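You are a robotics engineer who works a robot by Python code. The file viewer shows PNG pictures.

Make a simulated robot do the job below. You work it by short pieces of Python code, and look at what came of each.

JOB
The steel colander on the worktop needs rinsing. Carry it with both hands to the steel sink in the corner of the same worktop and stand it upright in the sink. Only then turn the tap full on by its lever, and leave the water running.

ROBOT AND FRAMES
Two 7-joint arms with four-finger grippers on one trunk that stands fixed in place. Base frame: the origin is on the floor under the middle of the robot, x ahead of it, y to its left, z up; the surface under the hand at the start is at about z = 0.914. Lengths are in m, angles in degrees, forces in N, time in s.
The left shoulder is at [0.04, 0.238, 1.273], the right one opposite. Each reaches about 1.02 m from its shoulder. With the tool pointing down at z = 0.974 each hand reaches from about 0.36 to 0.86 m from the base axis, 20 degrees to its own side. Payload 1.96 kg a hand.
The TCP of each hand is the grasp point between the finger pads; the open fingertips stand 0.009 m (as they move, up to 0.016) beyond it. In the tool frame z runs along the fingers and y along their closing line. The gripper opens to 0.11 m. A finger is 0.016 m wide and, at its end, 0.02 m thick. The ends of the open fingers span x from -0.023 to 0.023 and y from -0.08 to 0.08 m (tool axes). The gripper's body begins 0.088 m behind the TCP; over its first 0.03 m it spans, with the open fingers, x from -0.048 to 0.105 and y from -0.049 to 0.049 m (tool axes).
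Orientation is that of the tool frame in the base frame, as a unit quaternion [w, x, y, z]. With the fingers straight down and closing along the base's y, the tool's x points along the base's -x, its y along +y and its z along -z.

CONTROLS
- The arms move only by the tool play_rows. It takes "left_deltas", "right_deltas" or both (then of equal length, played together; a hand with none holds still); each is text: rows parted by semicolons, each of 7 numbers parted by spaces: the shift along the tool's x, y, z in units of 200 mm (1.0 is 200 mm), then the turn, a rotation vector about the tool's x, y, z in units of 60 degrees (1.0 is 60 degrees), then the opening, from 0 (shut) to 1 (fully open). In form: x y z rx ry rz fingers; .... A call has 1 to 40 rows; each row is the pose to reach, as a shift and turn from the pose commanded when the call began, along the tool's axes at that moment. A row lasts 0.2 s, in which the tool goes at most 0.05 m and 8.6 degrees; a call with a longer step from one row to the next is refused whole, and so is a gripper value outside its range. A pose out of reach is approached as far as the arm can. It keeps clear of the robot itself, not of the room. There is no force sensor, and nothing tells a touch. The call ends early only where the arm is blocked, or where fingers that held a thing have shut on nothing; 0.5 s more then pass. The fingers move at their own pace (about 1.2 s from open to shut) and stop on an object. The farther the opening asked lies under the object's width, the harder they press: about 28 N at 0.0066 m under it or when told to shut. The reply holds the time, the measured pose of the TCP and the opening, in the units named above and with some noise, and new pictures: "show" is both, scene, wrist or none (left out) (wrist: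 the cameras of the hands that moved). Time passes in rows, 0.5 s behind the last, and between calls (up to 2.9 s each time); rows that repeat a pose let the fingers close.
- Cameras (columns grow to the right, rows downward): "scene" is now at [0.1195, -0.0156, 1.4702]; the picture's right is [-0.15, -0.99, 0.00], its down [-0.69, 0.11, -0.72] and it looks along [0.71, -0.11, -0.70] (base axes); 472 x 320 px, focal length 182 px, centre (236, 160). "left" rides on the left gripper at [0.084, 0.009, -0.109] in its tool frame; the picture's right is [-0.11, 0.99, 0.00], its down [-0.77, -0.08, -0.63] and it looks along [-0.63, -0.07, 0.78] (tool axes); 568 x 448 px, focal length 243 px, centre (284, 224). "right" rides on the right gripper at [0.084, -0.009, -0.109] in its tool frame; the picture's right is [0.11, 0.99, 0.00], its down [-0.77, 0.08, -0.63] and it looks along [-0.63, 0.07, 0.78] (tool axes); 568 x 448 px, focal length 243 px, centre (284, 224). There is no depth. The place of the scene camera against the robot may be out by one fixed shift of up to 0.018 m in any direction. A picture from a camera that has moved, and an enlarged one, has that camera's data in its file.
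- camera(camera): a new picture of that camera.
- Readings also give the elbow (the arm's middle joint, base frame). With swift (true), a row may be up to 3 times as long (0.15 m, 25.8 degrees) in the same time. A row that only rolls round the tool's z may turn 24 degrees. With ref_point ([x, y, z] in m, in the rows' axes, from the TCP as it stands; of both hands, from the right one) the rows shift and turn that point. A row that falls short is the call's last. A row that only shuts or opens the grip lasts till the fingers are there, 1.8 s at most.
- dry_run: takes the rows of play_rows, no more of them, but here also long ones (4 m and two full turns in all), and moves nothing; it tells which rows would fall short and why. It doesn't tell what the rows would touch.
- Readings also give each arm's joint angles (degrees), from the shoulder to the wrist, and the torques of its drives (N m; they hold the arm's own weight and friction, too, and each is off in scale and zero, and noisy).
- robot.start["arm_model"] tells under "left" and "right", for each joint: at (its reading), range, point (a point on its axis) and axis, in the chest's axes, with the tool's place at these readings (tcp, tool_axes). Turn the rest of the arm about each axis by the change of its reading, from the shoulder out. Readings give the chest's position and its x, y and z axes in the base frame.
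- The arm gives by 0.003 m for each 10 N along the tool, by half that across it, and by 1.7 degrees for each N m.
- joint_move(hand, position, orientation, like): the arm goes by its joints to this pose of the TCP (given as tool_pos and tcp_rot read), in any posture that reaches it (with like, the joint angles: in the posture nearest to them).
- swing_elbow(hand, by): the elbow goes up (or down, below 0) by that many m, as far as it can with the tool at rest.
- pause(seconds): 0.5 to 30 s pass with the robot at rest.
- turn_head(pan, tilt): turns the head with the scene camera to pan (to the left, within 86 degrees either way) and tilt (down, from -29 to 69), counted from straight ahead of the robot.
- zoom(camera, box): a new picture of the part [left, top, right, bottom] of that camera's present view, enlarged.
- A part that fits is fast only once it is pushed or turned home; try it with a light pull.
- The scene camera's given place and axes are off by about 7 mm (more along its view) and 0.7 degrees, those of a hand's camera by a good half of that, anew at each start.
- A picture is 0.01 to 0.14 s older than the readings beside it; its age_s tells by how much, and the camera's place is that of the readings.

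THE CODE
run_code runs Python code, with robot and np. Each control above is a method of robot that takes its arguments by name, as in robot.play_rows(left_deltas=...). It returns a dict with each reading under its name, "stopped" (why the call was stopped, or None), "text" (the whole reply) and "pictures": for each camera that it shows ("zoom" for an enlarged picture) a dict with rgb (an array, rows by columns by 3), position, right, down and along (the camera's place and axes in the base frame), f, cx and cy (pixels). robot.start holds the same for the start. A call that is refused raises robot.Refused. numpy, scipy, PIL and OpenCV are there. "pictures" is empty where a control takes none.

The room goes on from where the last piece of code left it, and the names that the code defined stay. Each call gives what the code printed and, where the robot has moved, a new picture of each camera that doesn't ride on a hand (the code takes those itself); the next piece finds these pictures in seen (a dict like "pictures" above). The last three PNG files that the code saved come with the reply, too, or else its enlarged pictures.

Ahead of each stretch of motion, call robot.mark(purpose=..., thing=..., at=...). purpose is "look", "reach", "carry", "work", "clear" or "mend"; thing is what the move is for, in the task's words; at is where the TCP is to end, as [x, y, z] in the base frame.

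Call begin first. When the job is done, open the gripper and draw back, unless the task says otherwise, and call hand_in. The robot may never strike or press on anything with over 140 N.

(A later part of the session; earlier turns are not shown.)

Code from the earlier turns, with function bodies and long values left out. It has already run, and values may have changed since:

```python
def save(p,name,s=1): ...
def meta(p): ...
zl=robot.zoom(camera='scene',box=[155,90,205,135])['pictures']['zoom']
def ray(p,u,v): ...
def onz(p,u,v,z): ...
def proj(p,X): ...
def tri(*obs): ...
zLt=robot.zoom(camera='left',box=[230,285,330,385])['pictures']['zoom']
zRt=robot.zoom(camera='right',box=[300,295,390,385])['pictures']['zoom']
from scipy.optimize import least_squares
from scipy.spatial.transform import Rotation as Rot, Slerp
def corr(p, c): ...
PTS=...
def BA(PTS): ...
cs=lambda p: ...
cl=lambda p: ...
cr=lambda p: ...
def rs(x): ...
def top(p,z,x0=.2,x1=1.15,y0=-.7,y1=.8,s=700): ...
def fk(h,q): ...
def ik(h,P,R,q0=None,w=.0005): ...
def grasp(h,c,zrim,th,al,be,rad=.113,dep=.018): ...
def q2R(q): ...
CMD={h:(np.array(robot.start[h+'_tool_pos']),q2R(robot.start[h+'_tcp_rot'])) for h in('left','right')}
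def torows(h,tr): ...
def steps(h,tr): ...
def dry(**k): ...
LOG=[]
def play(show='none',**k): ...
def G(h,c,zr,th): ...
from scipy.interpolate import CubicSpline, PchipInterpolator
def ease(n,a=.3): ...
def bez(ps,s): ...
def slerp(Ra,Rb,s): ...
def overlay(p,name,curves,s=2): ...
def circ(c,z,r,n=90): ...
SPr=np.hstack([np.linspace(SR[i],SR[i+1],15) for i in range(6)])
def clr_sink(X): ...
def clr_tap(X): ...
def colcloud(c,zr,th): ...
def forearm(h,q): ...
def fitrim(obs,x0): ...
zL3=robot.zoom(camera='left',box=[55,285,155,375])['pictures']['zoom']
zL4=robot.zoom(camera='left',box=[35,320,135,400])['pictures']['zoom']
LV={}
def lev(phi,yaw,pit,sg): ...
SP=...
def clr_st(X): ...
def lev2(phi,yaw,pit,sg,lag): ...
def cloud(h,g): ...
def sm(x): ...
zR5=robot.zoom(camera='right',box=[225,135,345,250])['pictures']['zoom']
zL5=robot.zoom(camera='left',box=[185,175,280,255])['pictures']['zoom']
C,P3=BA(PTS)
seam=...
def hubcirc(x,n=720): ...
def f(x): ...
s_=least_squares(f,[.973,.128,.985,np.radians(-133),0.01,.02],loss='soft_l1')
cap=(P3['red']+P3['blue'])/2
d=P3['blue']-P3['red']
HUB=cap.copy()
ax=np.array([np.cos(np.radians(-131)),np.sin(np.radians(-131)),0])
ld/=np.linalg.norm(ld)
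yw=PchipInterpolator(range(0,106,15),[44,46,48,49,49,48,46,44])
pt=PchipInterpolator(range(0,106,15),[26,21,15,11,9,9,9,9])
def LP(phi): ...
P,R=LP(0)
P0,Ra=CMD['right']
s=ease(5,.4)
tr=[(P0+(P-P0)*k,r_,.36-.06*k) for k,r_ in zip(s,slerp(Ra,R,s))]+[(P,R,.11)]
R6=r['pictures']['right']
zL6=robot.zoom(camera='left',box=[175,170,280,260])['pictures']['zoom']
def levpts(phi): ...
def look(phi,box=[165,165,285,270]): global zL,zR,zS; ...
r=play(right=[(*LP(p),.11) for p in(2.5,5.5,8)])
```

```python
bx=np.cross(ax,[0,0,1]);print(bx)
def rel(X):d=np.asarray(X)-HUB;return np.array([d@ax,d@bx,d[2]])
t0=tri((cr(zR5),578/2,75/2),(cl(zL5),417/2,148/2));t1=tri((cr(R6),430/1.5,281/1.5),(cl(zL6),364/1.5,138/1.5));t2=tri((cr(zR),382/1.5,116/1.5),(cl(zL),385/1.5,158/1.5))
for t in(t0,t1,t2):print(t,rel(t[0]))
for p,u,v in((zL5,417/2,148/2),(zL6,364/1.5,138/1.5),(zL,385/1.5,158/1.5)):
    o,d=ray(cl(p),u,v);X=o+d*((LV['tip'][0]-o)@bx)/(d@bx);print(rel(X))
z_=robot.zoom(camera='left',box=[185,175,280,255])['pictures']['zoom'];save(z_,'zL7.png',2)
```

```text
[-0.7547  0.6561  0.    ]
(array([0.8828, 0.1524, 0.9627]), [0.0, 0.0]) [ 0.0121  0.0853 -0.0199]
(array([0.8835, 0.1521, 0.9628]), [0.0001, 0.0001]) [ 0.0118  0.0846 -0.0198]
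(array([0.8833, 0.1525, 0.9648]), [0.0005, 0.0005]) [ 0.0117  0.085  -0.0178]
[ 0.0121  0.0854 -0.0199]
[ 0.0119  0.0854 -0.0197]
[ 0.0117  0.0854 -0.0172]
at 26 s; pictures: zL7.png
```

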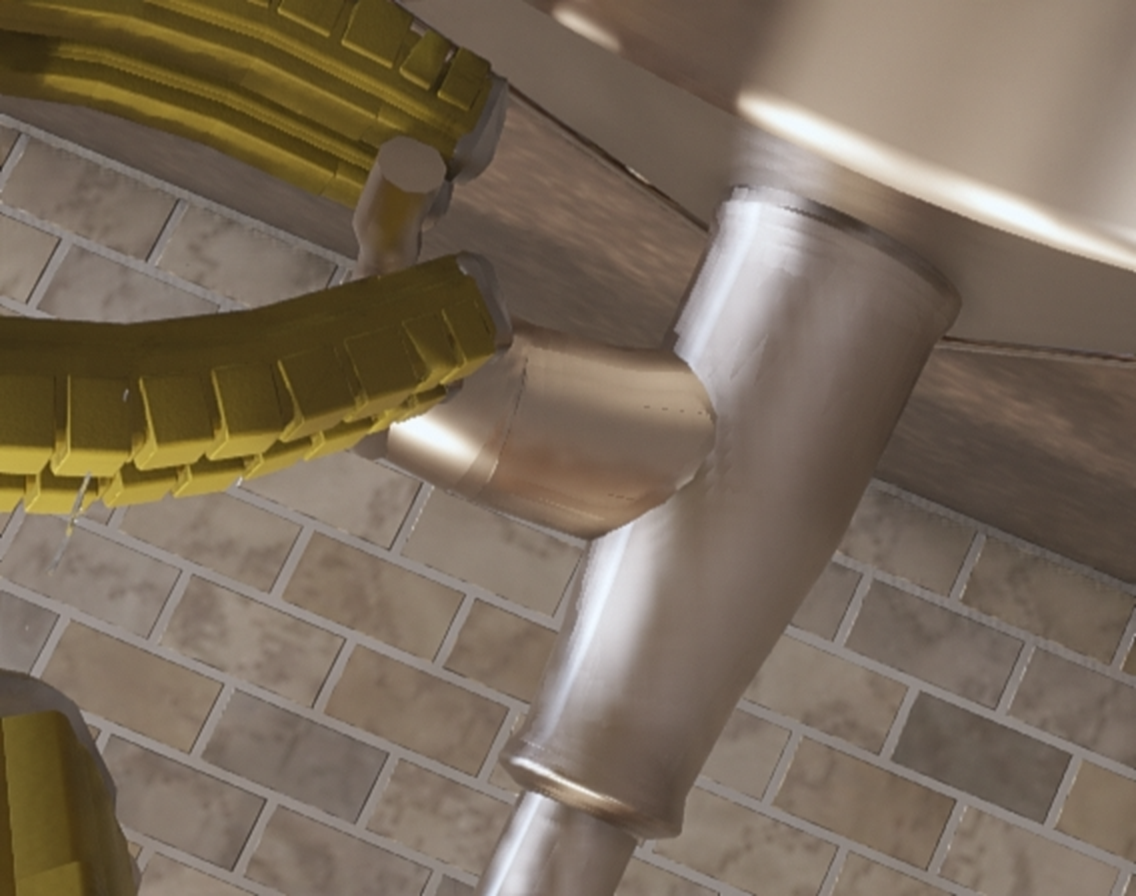

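```python
robot.mark(purpose='work',thing="tap's lever",at=LP(32)[0].round(3).tolist())
tr=[(*LP(8+24*k),.11) for k in ease(6,.3)];print(steps('right',tr),min(clr_tap(cloud('right',.15)@R.T+P) for P,R,g in tr))
r=play(right=tr);look(26)
```

```text
(6, np.float64(0.0062), np.float64(6.0)) 0.022171942545338528
time: 27.3
left_tool_pos: [0.6212, 0.381, 1.05]
left_tcp_rot: [0.277, -0.01, 0.932, -0.232]
left_width: 0.1086
left_joint angles: [62.2, 70.7, -63.0, 107.8, -110.3, 59.6, -161.3]
left_joint torques: [14.12, 8.25, 9.55, 2.72, -0.07, -0.62, -0.05]
left_elbow: [0.198, 0.6422, 1.2084]
right_tool_pos: [0.9004, 0.1448, 1.003]
right_tcp_rot: [0.141, 0.379, 0.695, 0.595]
right_width: 0.0157
right_joint angles: [62.8, -7.2, -42.1, 31.6, -97.6, 28.6, -141.0]
right_joint torques: [60.28, -2.44, 2.86, 8.15, 1.54, -1.46, 0.38]
right_elbow: [0.4371, -0.1613, 1.0934]
right joints allow a turn about the tool's z of: [330.0, -30.0]
chest position: [-0.0008, -0.0001, 1.2737]
chest axes: [[1.0, 0.0001, -0.0002], [-0.0001, 1.0, -0.0001], [0.0002, 0.0001, 1.0]]
head pan, tilt: [-8.9, 44.3]
right err mm [-1.4  1.8 -3.3] deg [ 0.02  0.42 -0.2 ]
at 28 s; pictures: scene, zR.png, zL.png, z.png
```

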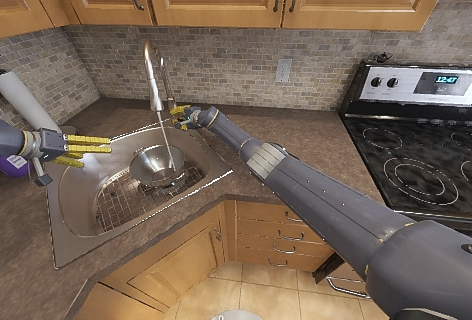

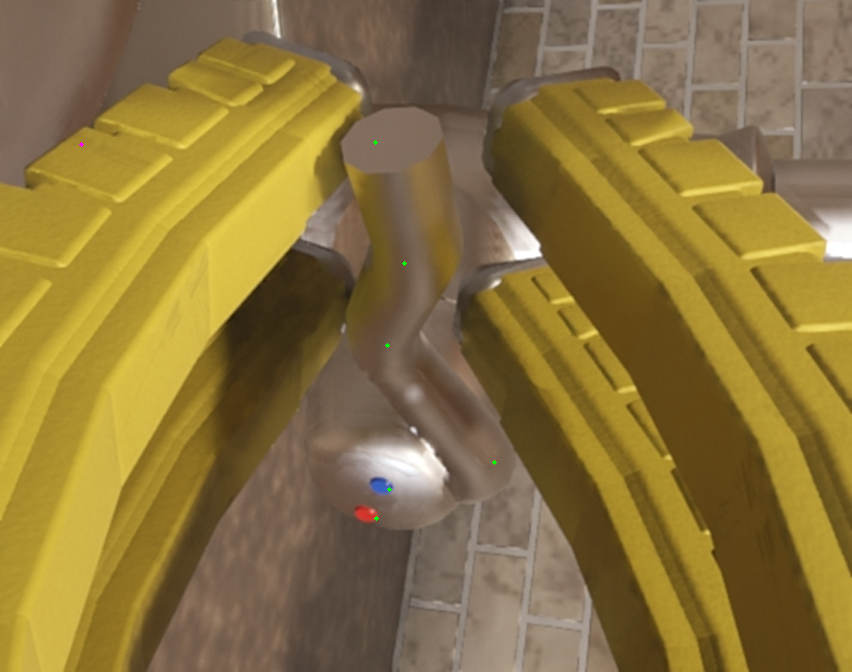

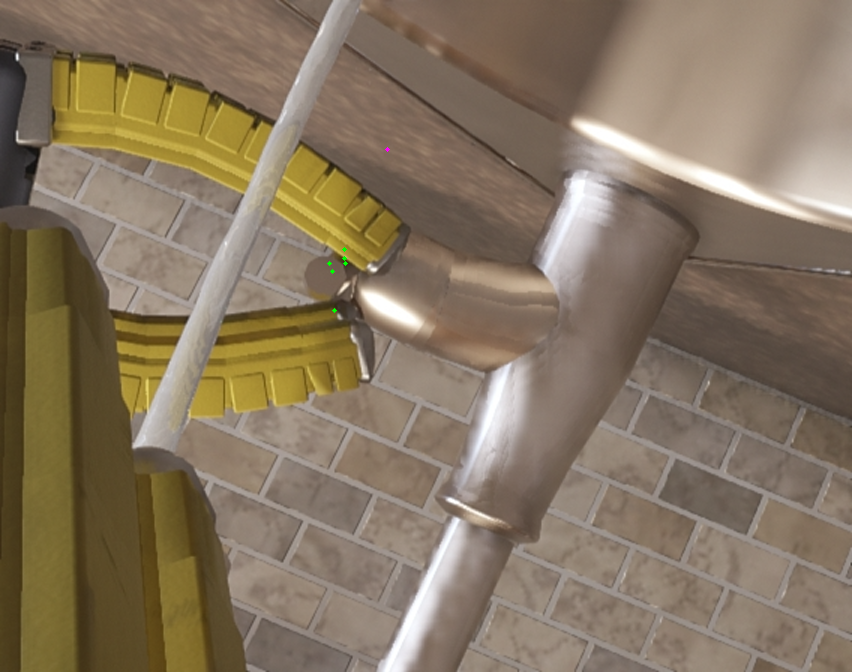

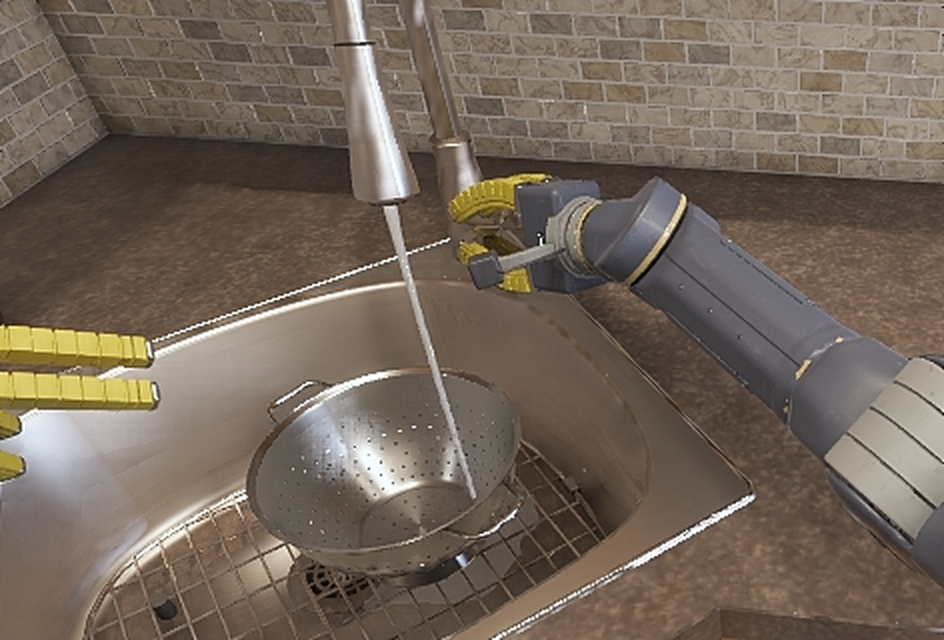

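```python
sp0=tri((cs(zl),160/2,300/2),(cl(zLt),580/2,503/2))[0];print(sp0,'r',218/4/zLt['f']*((sp0-cl(zLt)['position'])@cl(zLt)['along']))
print(rel(tri((cr(zR),392/1.5,140/1.5),(cl(zL),324/1.5,275/1.5))[0]))
SP[:3]+=np.r_[sp0[:2]-SP[0,:2],0];SP[0,2]=sp0[2]+.005
SPp=np.vstack([np.linspace(SP[i],SP[i+1],15) for i in range(6)])
def LP2(phi,lag,dy=0,dp=0):
    P,R=lev2(phi,float(yw(phi))+dy,float(pt(phi))+dp,1,lag);return P+R[:,2]*.002,R
for phi in(32,40,48,56,64,72,80,90,100):
    o=[phi]
    for lag,dy,dp in((0,0,0),(8,0,0),(8,1,-3),(0,1,-3)):
        P,R=LP2(phi,lag,dy,dp);c=cloud('right',.15);X=c@R.T+P;D=(np.linalg.norm(X[:,None]-SPp[None],axis=2)-SPr).min(1)
        q,e=ik('right',P,R,LOG[-1]['right_joint angles']);o+=['|',round(D.min(),3),c[D.argmin()],q[[3,6]].round(0),round(e,2)]
    print(*o)
```

```text
[0.8046 0.1885 1.0905] r 0.024715644228598767
[0.0128 0.0861 0.0228]
32 | 0.025 [ 0.108  0.014 -0.088] [  30. -144.] 0.0 | 0.036 [ 0.108  0.014 -0.088] [  30. -152.] 0.0 | 0.04 [ 0.108  0.014 -0.088] [  27. -164.] 0.0 | 0.03 [ 0.108  0.014 -0.088] [  27. -156.] 0.0
40 | 0.02 [ 0.108  0.014 -0.088] [  28. -143.] 0.0 | 0.025 [ 0.108  0.014 -0.088] [  28. -151.] 0.0 | 0.03 [ 0.108  0.014 -0.088] [  25. -163.] 0.0 | 0.026 [ 0.108  0.014 -0.088] [  25. -155.] 0.0
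48 | 0.027 [ 0.108  0.014 -0.088] [  27. -140.] 0.0 | 0.024 [ 0.108  0.014 -0.088] [  27. -148.] 0.0 | 0.029 [ 0.108  0.014 -0.088] [  23. -160.] 0.0 | 0.032 [ 0.108  0.014 -0.088] [  23. -152.] 0.0
56 | 0.026 [ 0.108 -0.032 -0.088] [  25. -136.] 0.0 | 0.03 [ 0.108 -0.032 -0.088] [  25. -144.] 0.0 | 0.035 [ 0.108 -0.032 -0.088] [  19. -157.] 0.0 | 0.031 [ 0.108 -0.032 -0.088] [  19. -149.] 0.0
64 | 0.031 [ 0.108 -0.032 -0.088] [  22. -130.] 0.0 | 0.028 [ 0.108 -0.032 -0.088] [  22. -139.] 0.0 | 0.033 [ 0.108 -0.032 -0.088] [  14. -154.] 0.0 | 0.036 [ 0.108 -0.032 -0.088] [  14. -146.] 0.0
72 | 0.041 [ 0.108 -0.032 -0.088] [  20. -124.] 0.0 | 0.035 [ 0.108 -0.032 -0.088] [  20. -132.] 0.0 | 0.04 [ 0.108 -0.032 -0.088] [  10. -149.] 0.1 | 0.046 [ 0.108 -0.032 -0.088] [  10. -141.] 0.1
80 | 0.053 [ 0.108 -0.032 -0.088] [  15. -120.] 0.0 | 0.045 [ 0.108 -0.032 -0.088] [  15. -128.] 0.0 | 0.051 [ 0.108 -0.032 -0.088] [  10. -140.] 0.27 | 0.058 [ 0.108 -0.032 -0.088] [  10. -132.] 0.27
90 | 0.059 [0.023  0.0133 0.016 ] [  10. -114.] 0.17 | 0.059 [0.023  0.0133 0.016 ] [  10. -122.] 0.17 | 0.06 [0.023  0.0133 0.016 ] [  10. -129.] 0.51 | 0.06 [0.023  0.0133 0.016 ] [  10. -121.] 0.51
100 | 0.059 [ 0.023  -0.0133  0.016 ] [  10. -102.] 0.52 | 0.059 [0.023  0.0133 0.016 ] [  10. -110.] 0.52 | 0.06 [0.023  0.0133 0.016 ] [  10. -118.] 0.85 | 0.061 [0.023  0.0133 0.016 ] [  10. -109.] 0.85
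at 28 s; pictures: none, as the robot has not moved
```

```python
yw=PchipInterpolator(range(0,106,15),[44,46,48,49,48,45,41,38])
def LP3(phi):
    k=float(sm((phi-32)/10));return LP2(phi,5*k,0,-2*k)
robot.mark(purpose='work',thing="tap's lever",at=LP3(48)[0].round(3).tolist())
tr=[(*LP3(32+16*k),.11) for k in ease(5,.3)];print(steps('right',tr),min(clr_tap(cloud('right',.15)@R.T+P) for P,R,g in tr))
r=play(right=tr);look(44)
```

```text
(5, np.float64(0.005), np.float64(4.29)) 0.023457859261591257
time: 29.6
left_tool_pos: [0.6209, 0.3812, 1.0501]
left_tcp_rot: [0.277, -0.01, 0.932, -0.232]
left_width: 0.1086
left_joint angles: [62.2, 70.7, -63.0, 107.8, -110.3, 59.6, -161.3]
left_joint torques: [14.78, 7.39, 10.17, 2.25, 0.02, -0.52, 0.06]
left_elbow: [0.198, 0.6422, 1.2084]
right_tool_pos: [0.9061, 0.14, 1.019]
right_tcp_rot: [0.068, 0.428, 0.627, 0.648]
right_width: 0.0161
right_joint angles: [62.9, -9.2, -32.7, 26.7, -86.9, 31.8, -148.9]
right_joint torques: [64.51, 0.75, 2.61, 9.18, 2.18, -1.53, 0.33]
right_elbow: [0.4399, -0.1492, 1.0996]
right joints allow a turn about the tool's z of: [320.0, -20.0]
chest position: [-0.0011, -0.0001, 1.2737]
chest axes: [[1.0, 0.0003, 0.0], [-0.0003, 1.0, -0.0001], [0.0, 0.0001, 1.0]]
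head pan, tilt: [-8.9, 44.3]
right err mm [-2.6  3.  -4.4] deg [0.22 0.68 0.65]
at 31 s; pictures: scene, zR.png, zL.png, z.png
```

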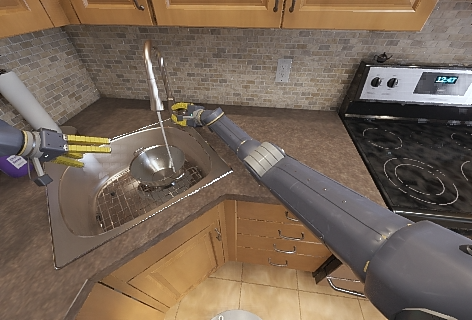

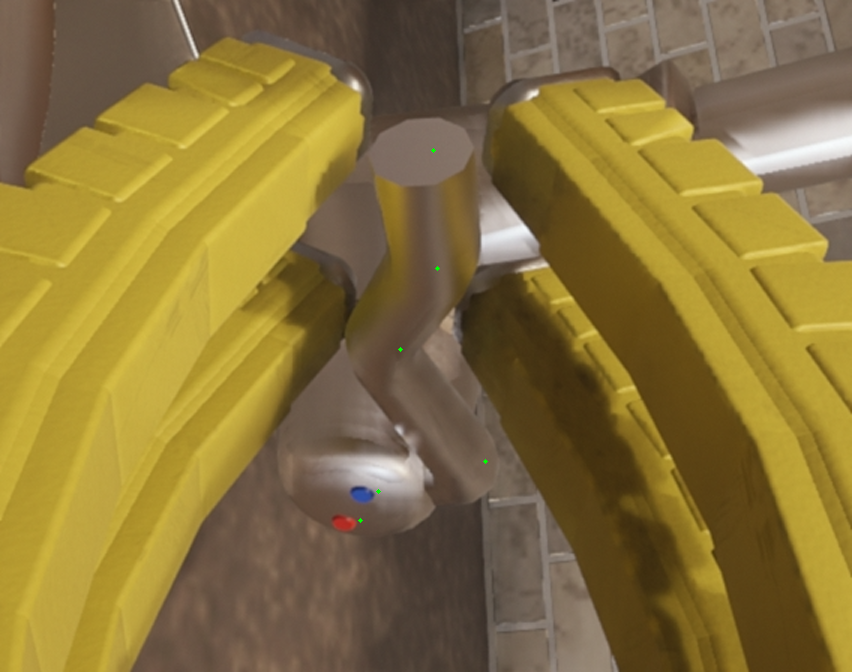

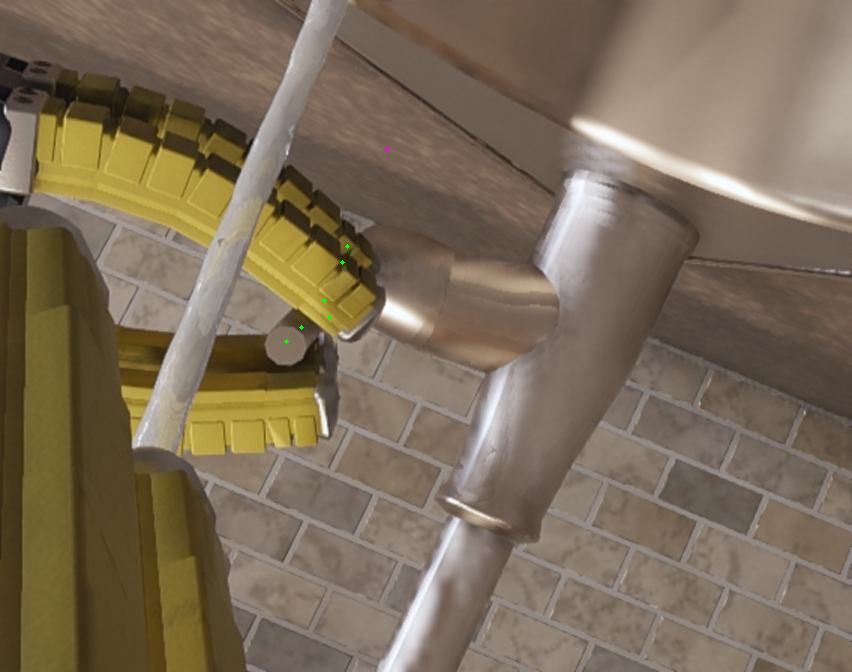

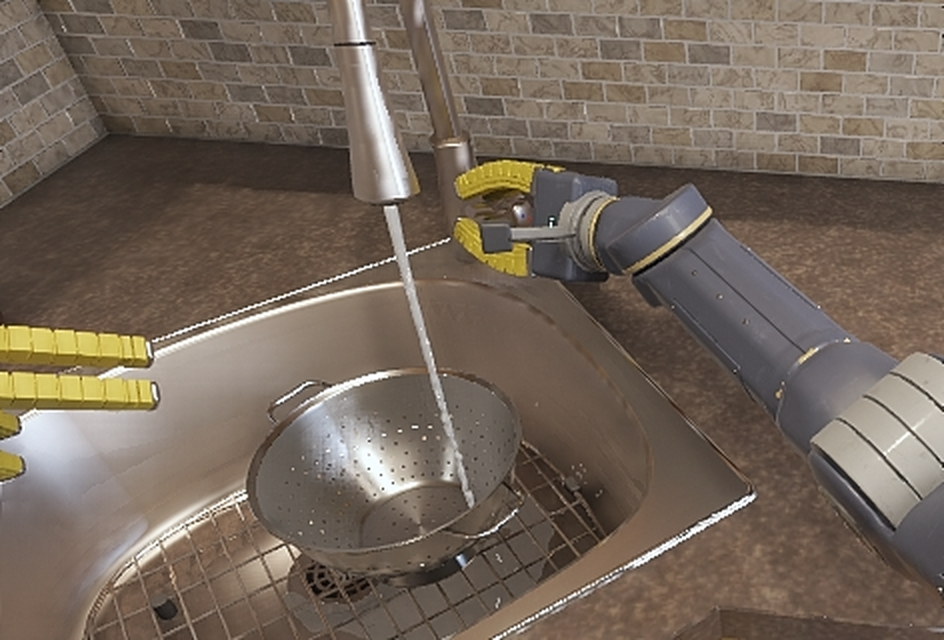

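```python
def ang(X):r_=rel(X);return round(np.degrees(np.arctan2(r_[2],r_[1])-np.arctan2(-.0199,.0853)),1),r_
print(ang(tri((cr(zR),421/1.5,152/1.5),(cl(zL),285/1.5,344/1.5))[0]))
robot.mark(purpose='work',thing="tap's lever",at=LP3(55)[0].round(3).tolist())
r=play(right=[(*LP3(p),.11) for p in(50.5,53,55)]);look(44)
```

```text
(np.float64(43.8), array([0.013 , 0.0759, 0.045 ]))
time: 31.6
left_tool_pos: [0.6212, 0.3813, 1.0499]
left_tcp_rot: [0.277, -0.01, 0.932, -0.232]
left_width: 0.1086
left_joint angles: [62.2, 70.7, -63.0, 107.8, -110.3, 59.6, -161.3]
left_joint torques: [14.7, 8.1, 10.48, 2.38, 0.15, -0.62, -0.05]
left_elbow: [0.198, 0.6422, 1.2084]
right_tool_pos: [0.9078, 0.1395, 1.0218]
right_tcp_rot: [0.03, 0.47, 0.591, 0.655]
right_width: 0.017
right_joint angles: [62.6, -9.1, -32.3, 27.2, -86.4, 31.1, -141.5]
right_joint torques: [72.44, 3.18, 4.26, 10.41, 2.92, -2.24, 0.03]
right_elbow: [0.4373, -0.1488, 1.1005]
right joints allow a turn about the tool's z of: [310.0, -30.0]
chest position: [-0.0008, 0.0002, 1.2737]
chest axes: [[1.0, 0.0002, -0.0002], [-0.0002, 1.0, -0.0003], [0.0002, 0.0003, 1.0]]
head pan, tilt: [-8.9, 44.3]
right err mm [-5.   6.1 -8.1] deg [-0.01  1.11  0.29]
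at 33 s; pictures: scene, zR.png, zL.png, z.png
```

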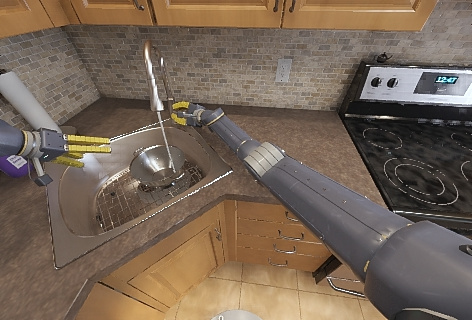

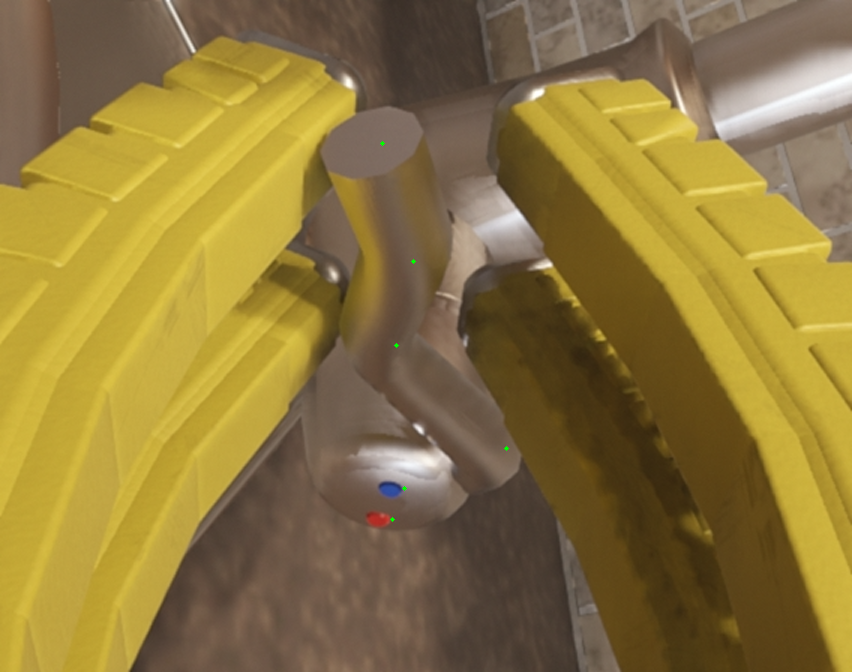

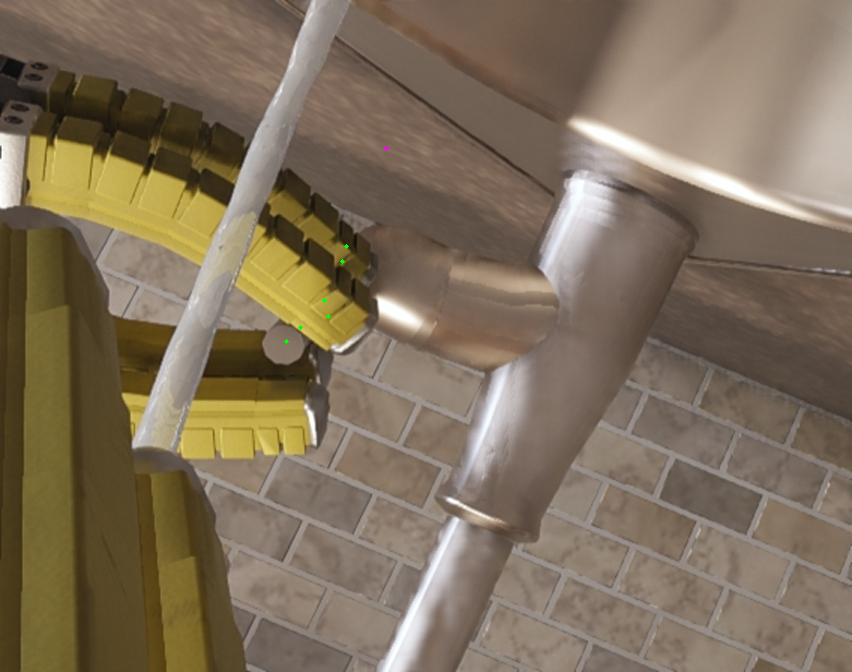

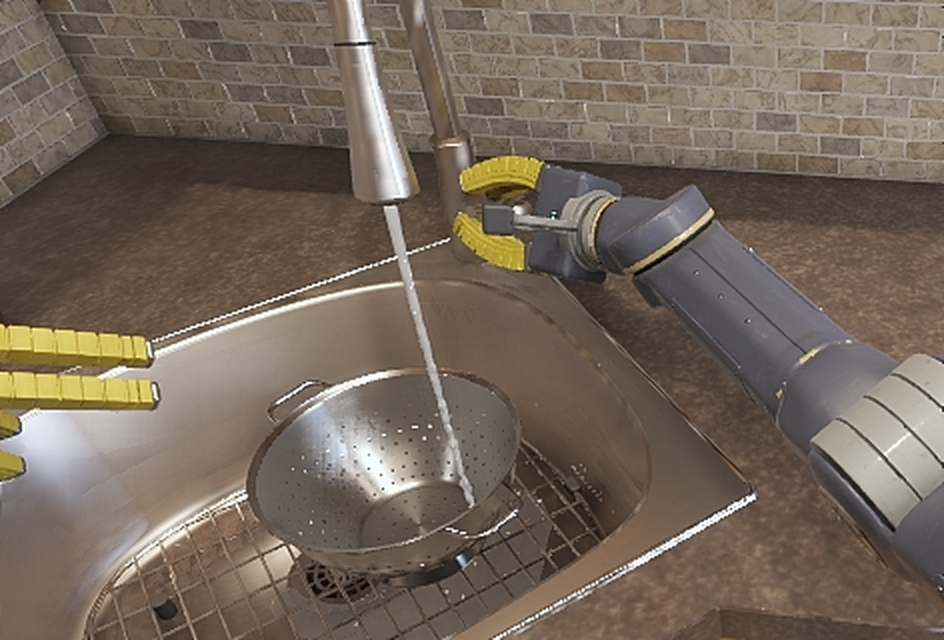

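```python
print(ang(tri((cr(zR),373/1.5,143/1.5),(cl(zL),283/1.5,345/1.5))[0]))
P0,Ra=CMD['right'];Pe=P0-Ra[:,2]*.17+[-.04,0,.035];s=ease(9,.35)
ps=bez([P0,P0-Ra[:,2]*.11,Pe],s)
tr=[(P0,Ra,.65)]+[(p,Ra,.65+.35*float(sm((k-.2)/.6))) for p,k in zip(ps,s)]
m=min(min(clr_tap(cloud('right',g)@R.T+P),clr_sink(cloud('right',g)@R.T+P),clr_st(cloud('right',g)@R.T+P)) for P,R,g in tr);print(steps('right',tr),m)
q,e=ik('right',Pe,Ra,LOG[-1]['right_joint angles']);print(q.round(0),e,fk('right',q)[2][3:6])
d_=dry(right=tr);assert m>.02 and 'every row is in reach' in d_['text'] and fk('right',q)[2][3:6,2].min()>1.0
robot.mark(purpose='clear',thing="tap's lever",at=Pe.round(3).tolist())
r=play(right=tr);look(44)
Lf=robot.camera(camera='left')['pictures']['left'];overlay(cl(Lf),'zR.png',[(circ([.7424,.2399],.878,.12),(255,0,0))],1.5)
```

```text
(np.float64(44.0), array([0.0133, 0.0763, 0.0457]))
(10, np.float64(0.0309), np.float64(0.0)) 0.02952547642662118
[  39.    8.  -22.   92. -140.   54.  -94.] 0.00014290125173514726 [[ 0.3369 -0.2877  0.9485]
 [ 0.439  -0.2503  0.985 ]
 [ 0.6113 -0.162   1.1156]]
every row is in reach
Traceback (most recent call last):
  File "code33", line 7, in <module>
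    d_=dry(right=tr);assert m>.02 and 'every row is in reach' in d_['text'] and fk('right',q)[2][3:6,2].min()>1.0
                            ^^^^^^^^^^^^^^^^^^^^^^^^^^^^^^^^^^^^^^^^^^^^^^^^^^^^^^^^^^^^^^^^^^^^^^^^^^^^^^^^^^^^^
AssertionError
at 36 s; pictures: scene
```

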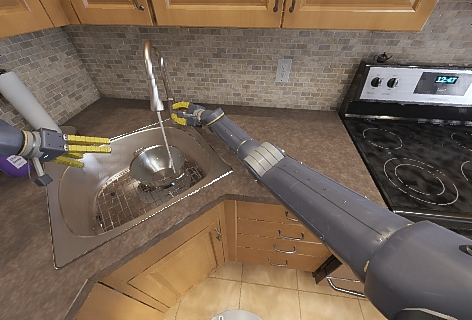

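```python
Pe=P0-Ra[:,2]*.115+[0,-.025,.10];s=ease(9,.35)
ps=bez([P0,P0-Ra[:,2]*.06,P0-Ra[:,2]*.10+[0,-.01,.01],Pe],s)
tr=[(P0,Ra,.7)]+[(p,Ra,.7+.3*float(sm(k/.6))) for p,k in zip(ps,s)]
m=min(min(clr_tap(cloud('right',g)@R.T+P),clr_sink(cloud('right',g)@R.T+P),clr_st(cloud('right',g)@R.T+P)) for P,R,g in tr);print(steps('right',tr),m)
q=np.array(LOG[-1]['right_joint angles']);zmin=9
for P,R,g in tr:
    q,e=ik('right',P,R,q);el=fk('right',q)[2][3];zmin=min(zmin,el[2]);print(P,q.round(0),round(e,2),el,'lever in tool',((levpts(44)[0]-P)@R))
d_=dry(right=tr);assert m>.02 and 'every row is in reach' in d_['text'] and zmin>1.015
robot.mark(purpose='clear',thing="tap's lever",at=Pe.round(3).tolist())
r=play(right=tr);look(44)
Lf=robot.camera(camera='left')['pictures']['left'];overlay(cl(Lf),'zR.png',[(circ([.7424,.2399],.878,.12),(255,0,0))],1.5)
```

```text
(10, np.float64(0.0284), np.float64(0.0)) 0.02952547642662118
[0.9128 0.1334 1.0299] [  64.  -10.  -31.   25.  -85.   32. -146.] 0.0 [ 0.4404 -0.1478  1.1076] lever in tool [ 0.0186 -0.0168 -0.0056]
[0.9083 0.1283 1.0309] [  62.   -8.  -33.   30.  -88.   30. -139.] 0.0 [ 0.437  -0.1617  1.0932] lever in tool [ 0.0186 -0.0169  0.0013]
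[0.8961 0.1139 1.0341] [  59.   -3.  -38.   41.  -94.   29. -126.] 0.0 [ 0.4302 -0.1936  1.0692] lever in tool [ 0.0185 -0.0177  0.0205]
[0.8801 0.0938 1.0412] [  57.    2.  -41.   51. -101.   28. -113.] 0.0 [ 0.4225 -0.2301  1.0507] lever in tool [ 0.0175 -0.0217  0.0468]
[0.8652 0.0733 1.054 ] [  55.    6.  -42.   59. -109.   29. -103.] 0.0 [ 0.4158 -0.2615  1.0404] lever in tool [ 0.014  -0.0308  0.0734]
[0.8537 0.0555 1.0728] [  54.    9.  -42.   66. -115.   31.  -95.] 0.0 [ 0.4118 -0.2856  1.0376] lever in tool [ 0.0074 -0.0457  0.0966]
[0.8456 0.0413 1.096 ] [  55.   11.  -42.   70. -119.   33.  -90.] 0.0 [ 0.4111 -0.3034  1.0407] lever in tool [-0.0019 -0.0648  0.1154]
[0.8405 0.031  1.12  ] [  56.   13.  -41.   74. -122.   36.  -86.] 0.0 [ 0.4129 -0.3159  1.0477] lever in tool [-0.0123 -0.0849  0.1295]
[0.838 0.025 1.138] [  56.   14.  -41.   76. -124.   37.  -84.] 0.0 [ 0.4154 -0.3229  1.0544] lever in tool [-0.0203 -0.1     0.1379]
[0.8372 0.023  1.1446] [  57.   14.  -41.   76. -124.   38.  -83.] 0.0 [ 0.4165 -0.3252  1.0571] lever in tool [-0.0234 -0.1056  0.1407]
every row is in reach
time: 41.9
left_tool_pos: [0.6209, 0.381, 1.0502]
left_tcp_rot: [0.277, -0.01, 0.932, -0.232]
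left_width: 0.1086
left_joint angles: [62.2, 70.7, -63.0, 107.8, -110.3, 59.6, -161.3]
left_joint torques: [14.24, 8.15, 9.88, 3.66, -0.13, -0.52, 0.06]
left_elbow: [0.198, 0.6422, 1.2084]
right_tool_pos: [0.835, 0.024, 1.1453]
right_tcp_rot: [0.038, 0.465, 0.591, 0.658]
right_width: 0.1099
right_joint angles: [57.3, 14.8, -42.2, 76.8, -124.6, 37.6, -81.8]
right_joint torques: [46.36, 1.83, 4.05, 3.9, 0.74, -0.74, 0.42]
right_elbow: [0.4201, -0.3293, 1.061]
right joints allow a turn about the tool's z of: [200.0, -180.0]
chest position: [-0.001, -0.0003, 1.2737]
chest axes: [[1.0, 0.0, 0.0], [0.0, 1.0, 0.0001], [0.0, -0.0001, 1.0]]
head pan, tilt: [-8.9, 44.3]
right err mm [-2.2  1.   0.7] deg [-0.26  0.03  0.04]
at 43 s; pictures: scene, zL.png, z.png, zR.png
```

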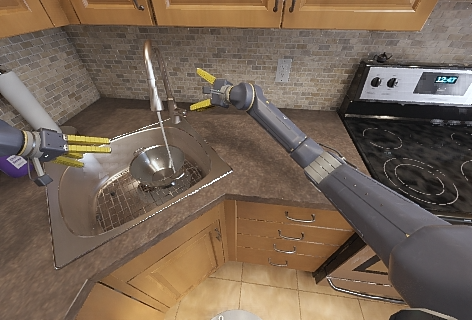

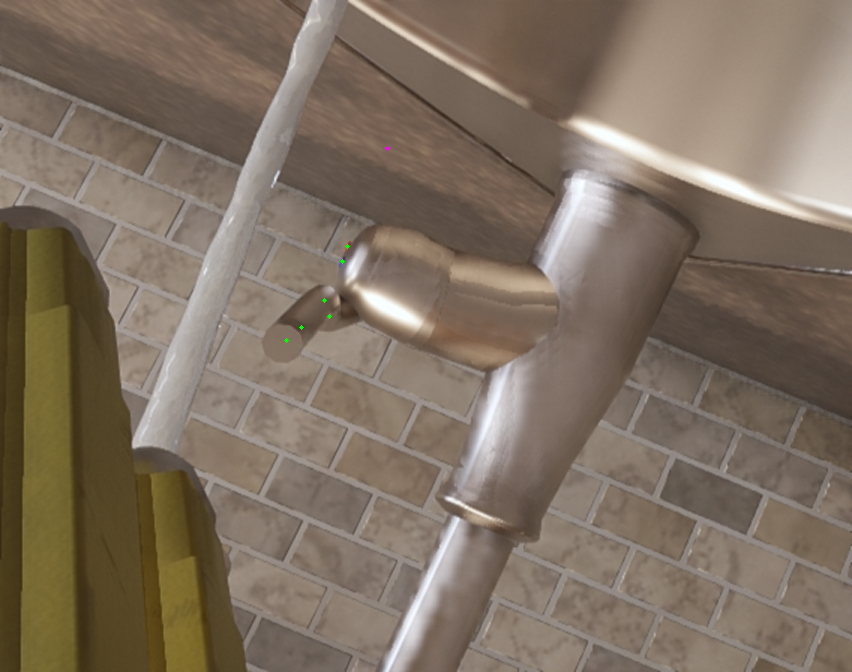

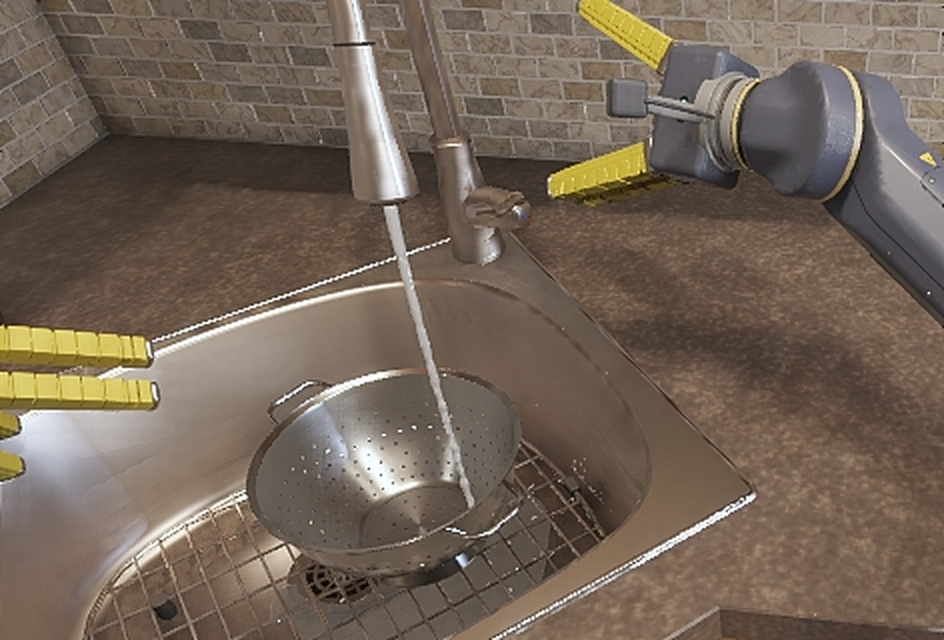

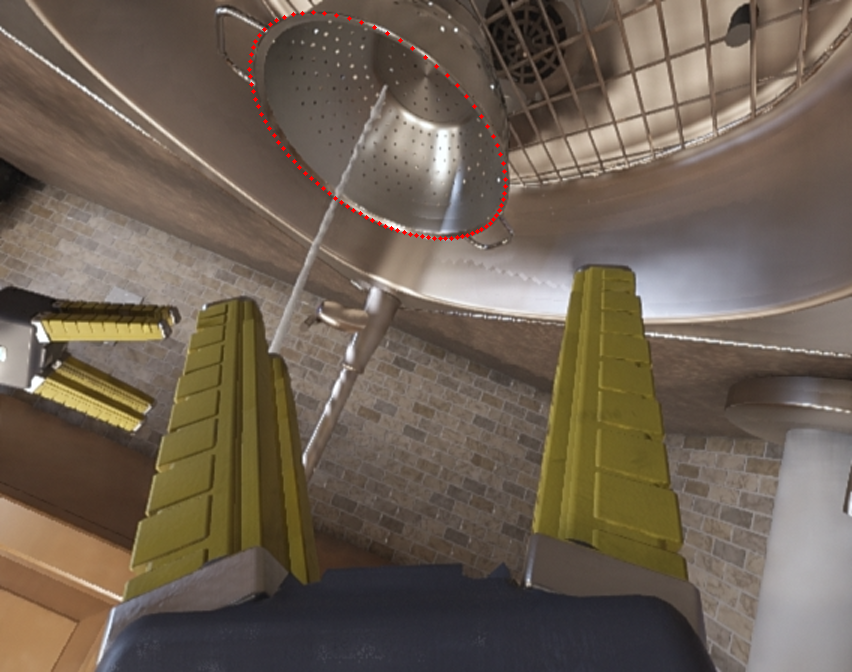

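Request:
hand_in()

```text
Handed in.
```

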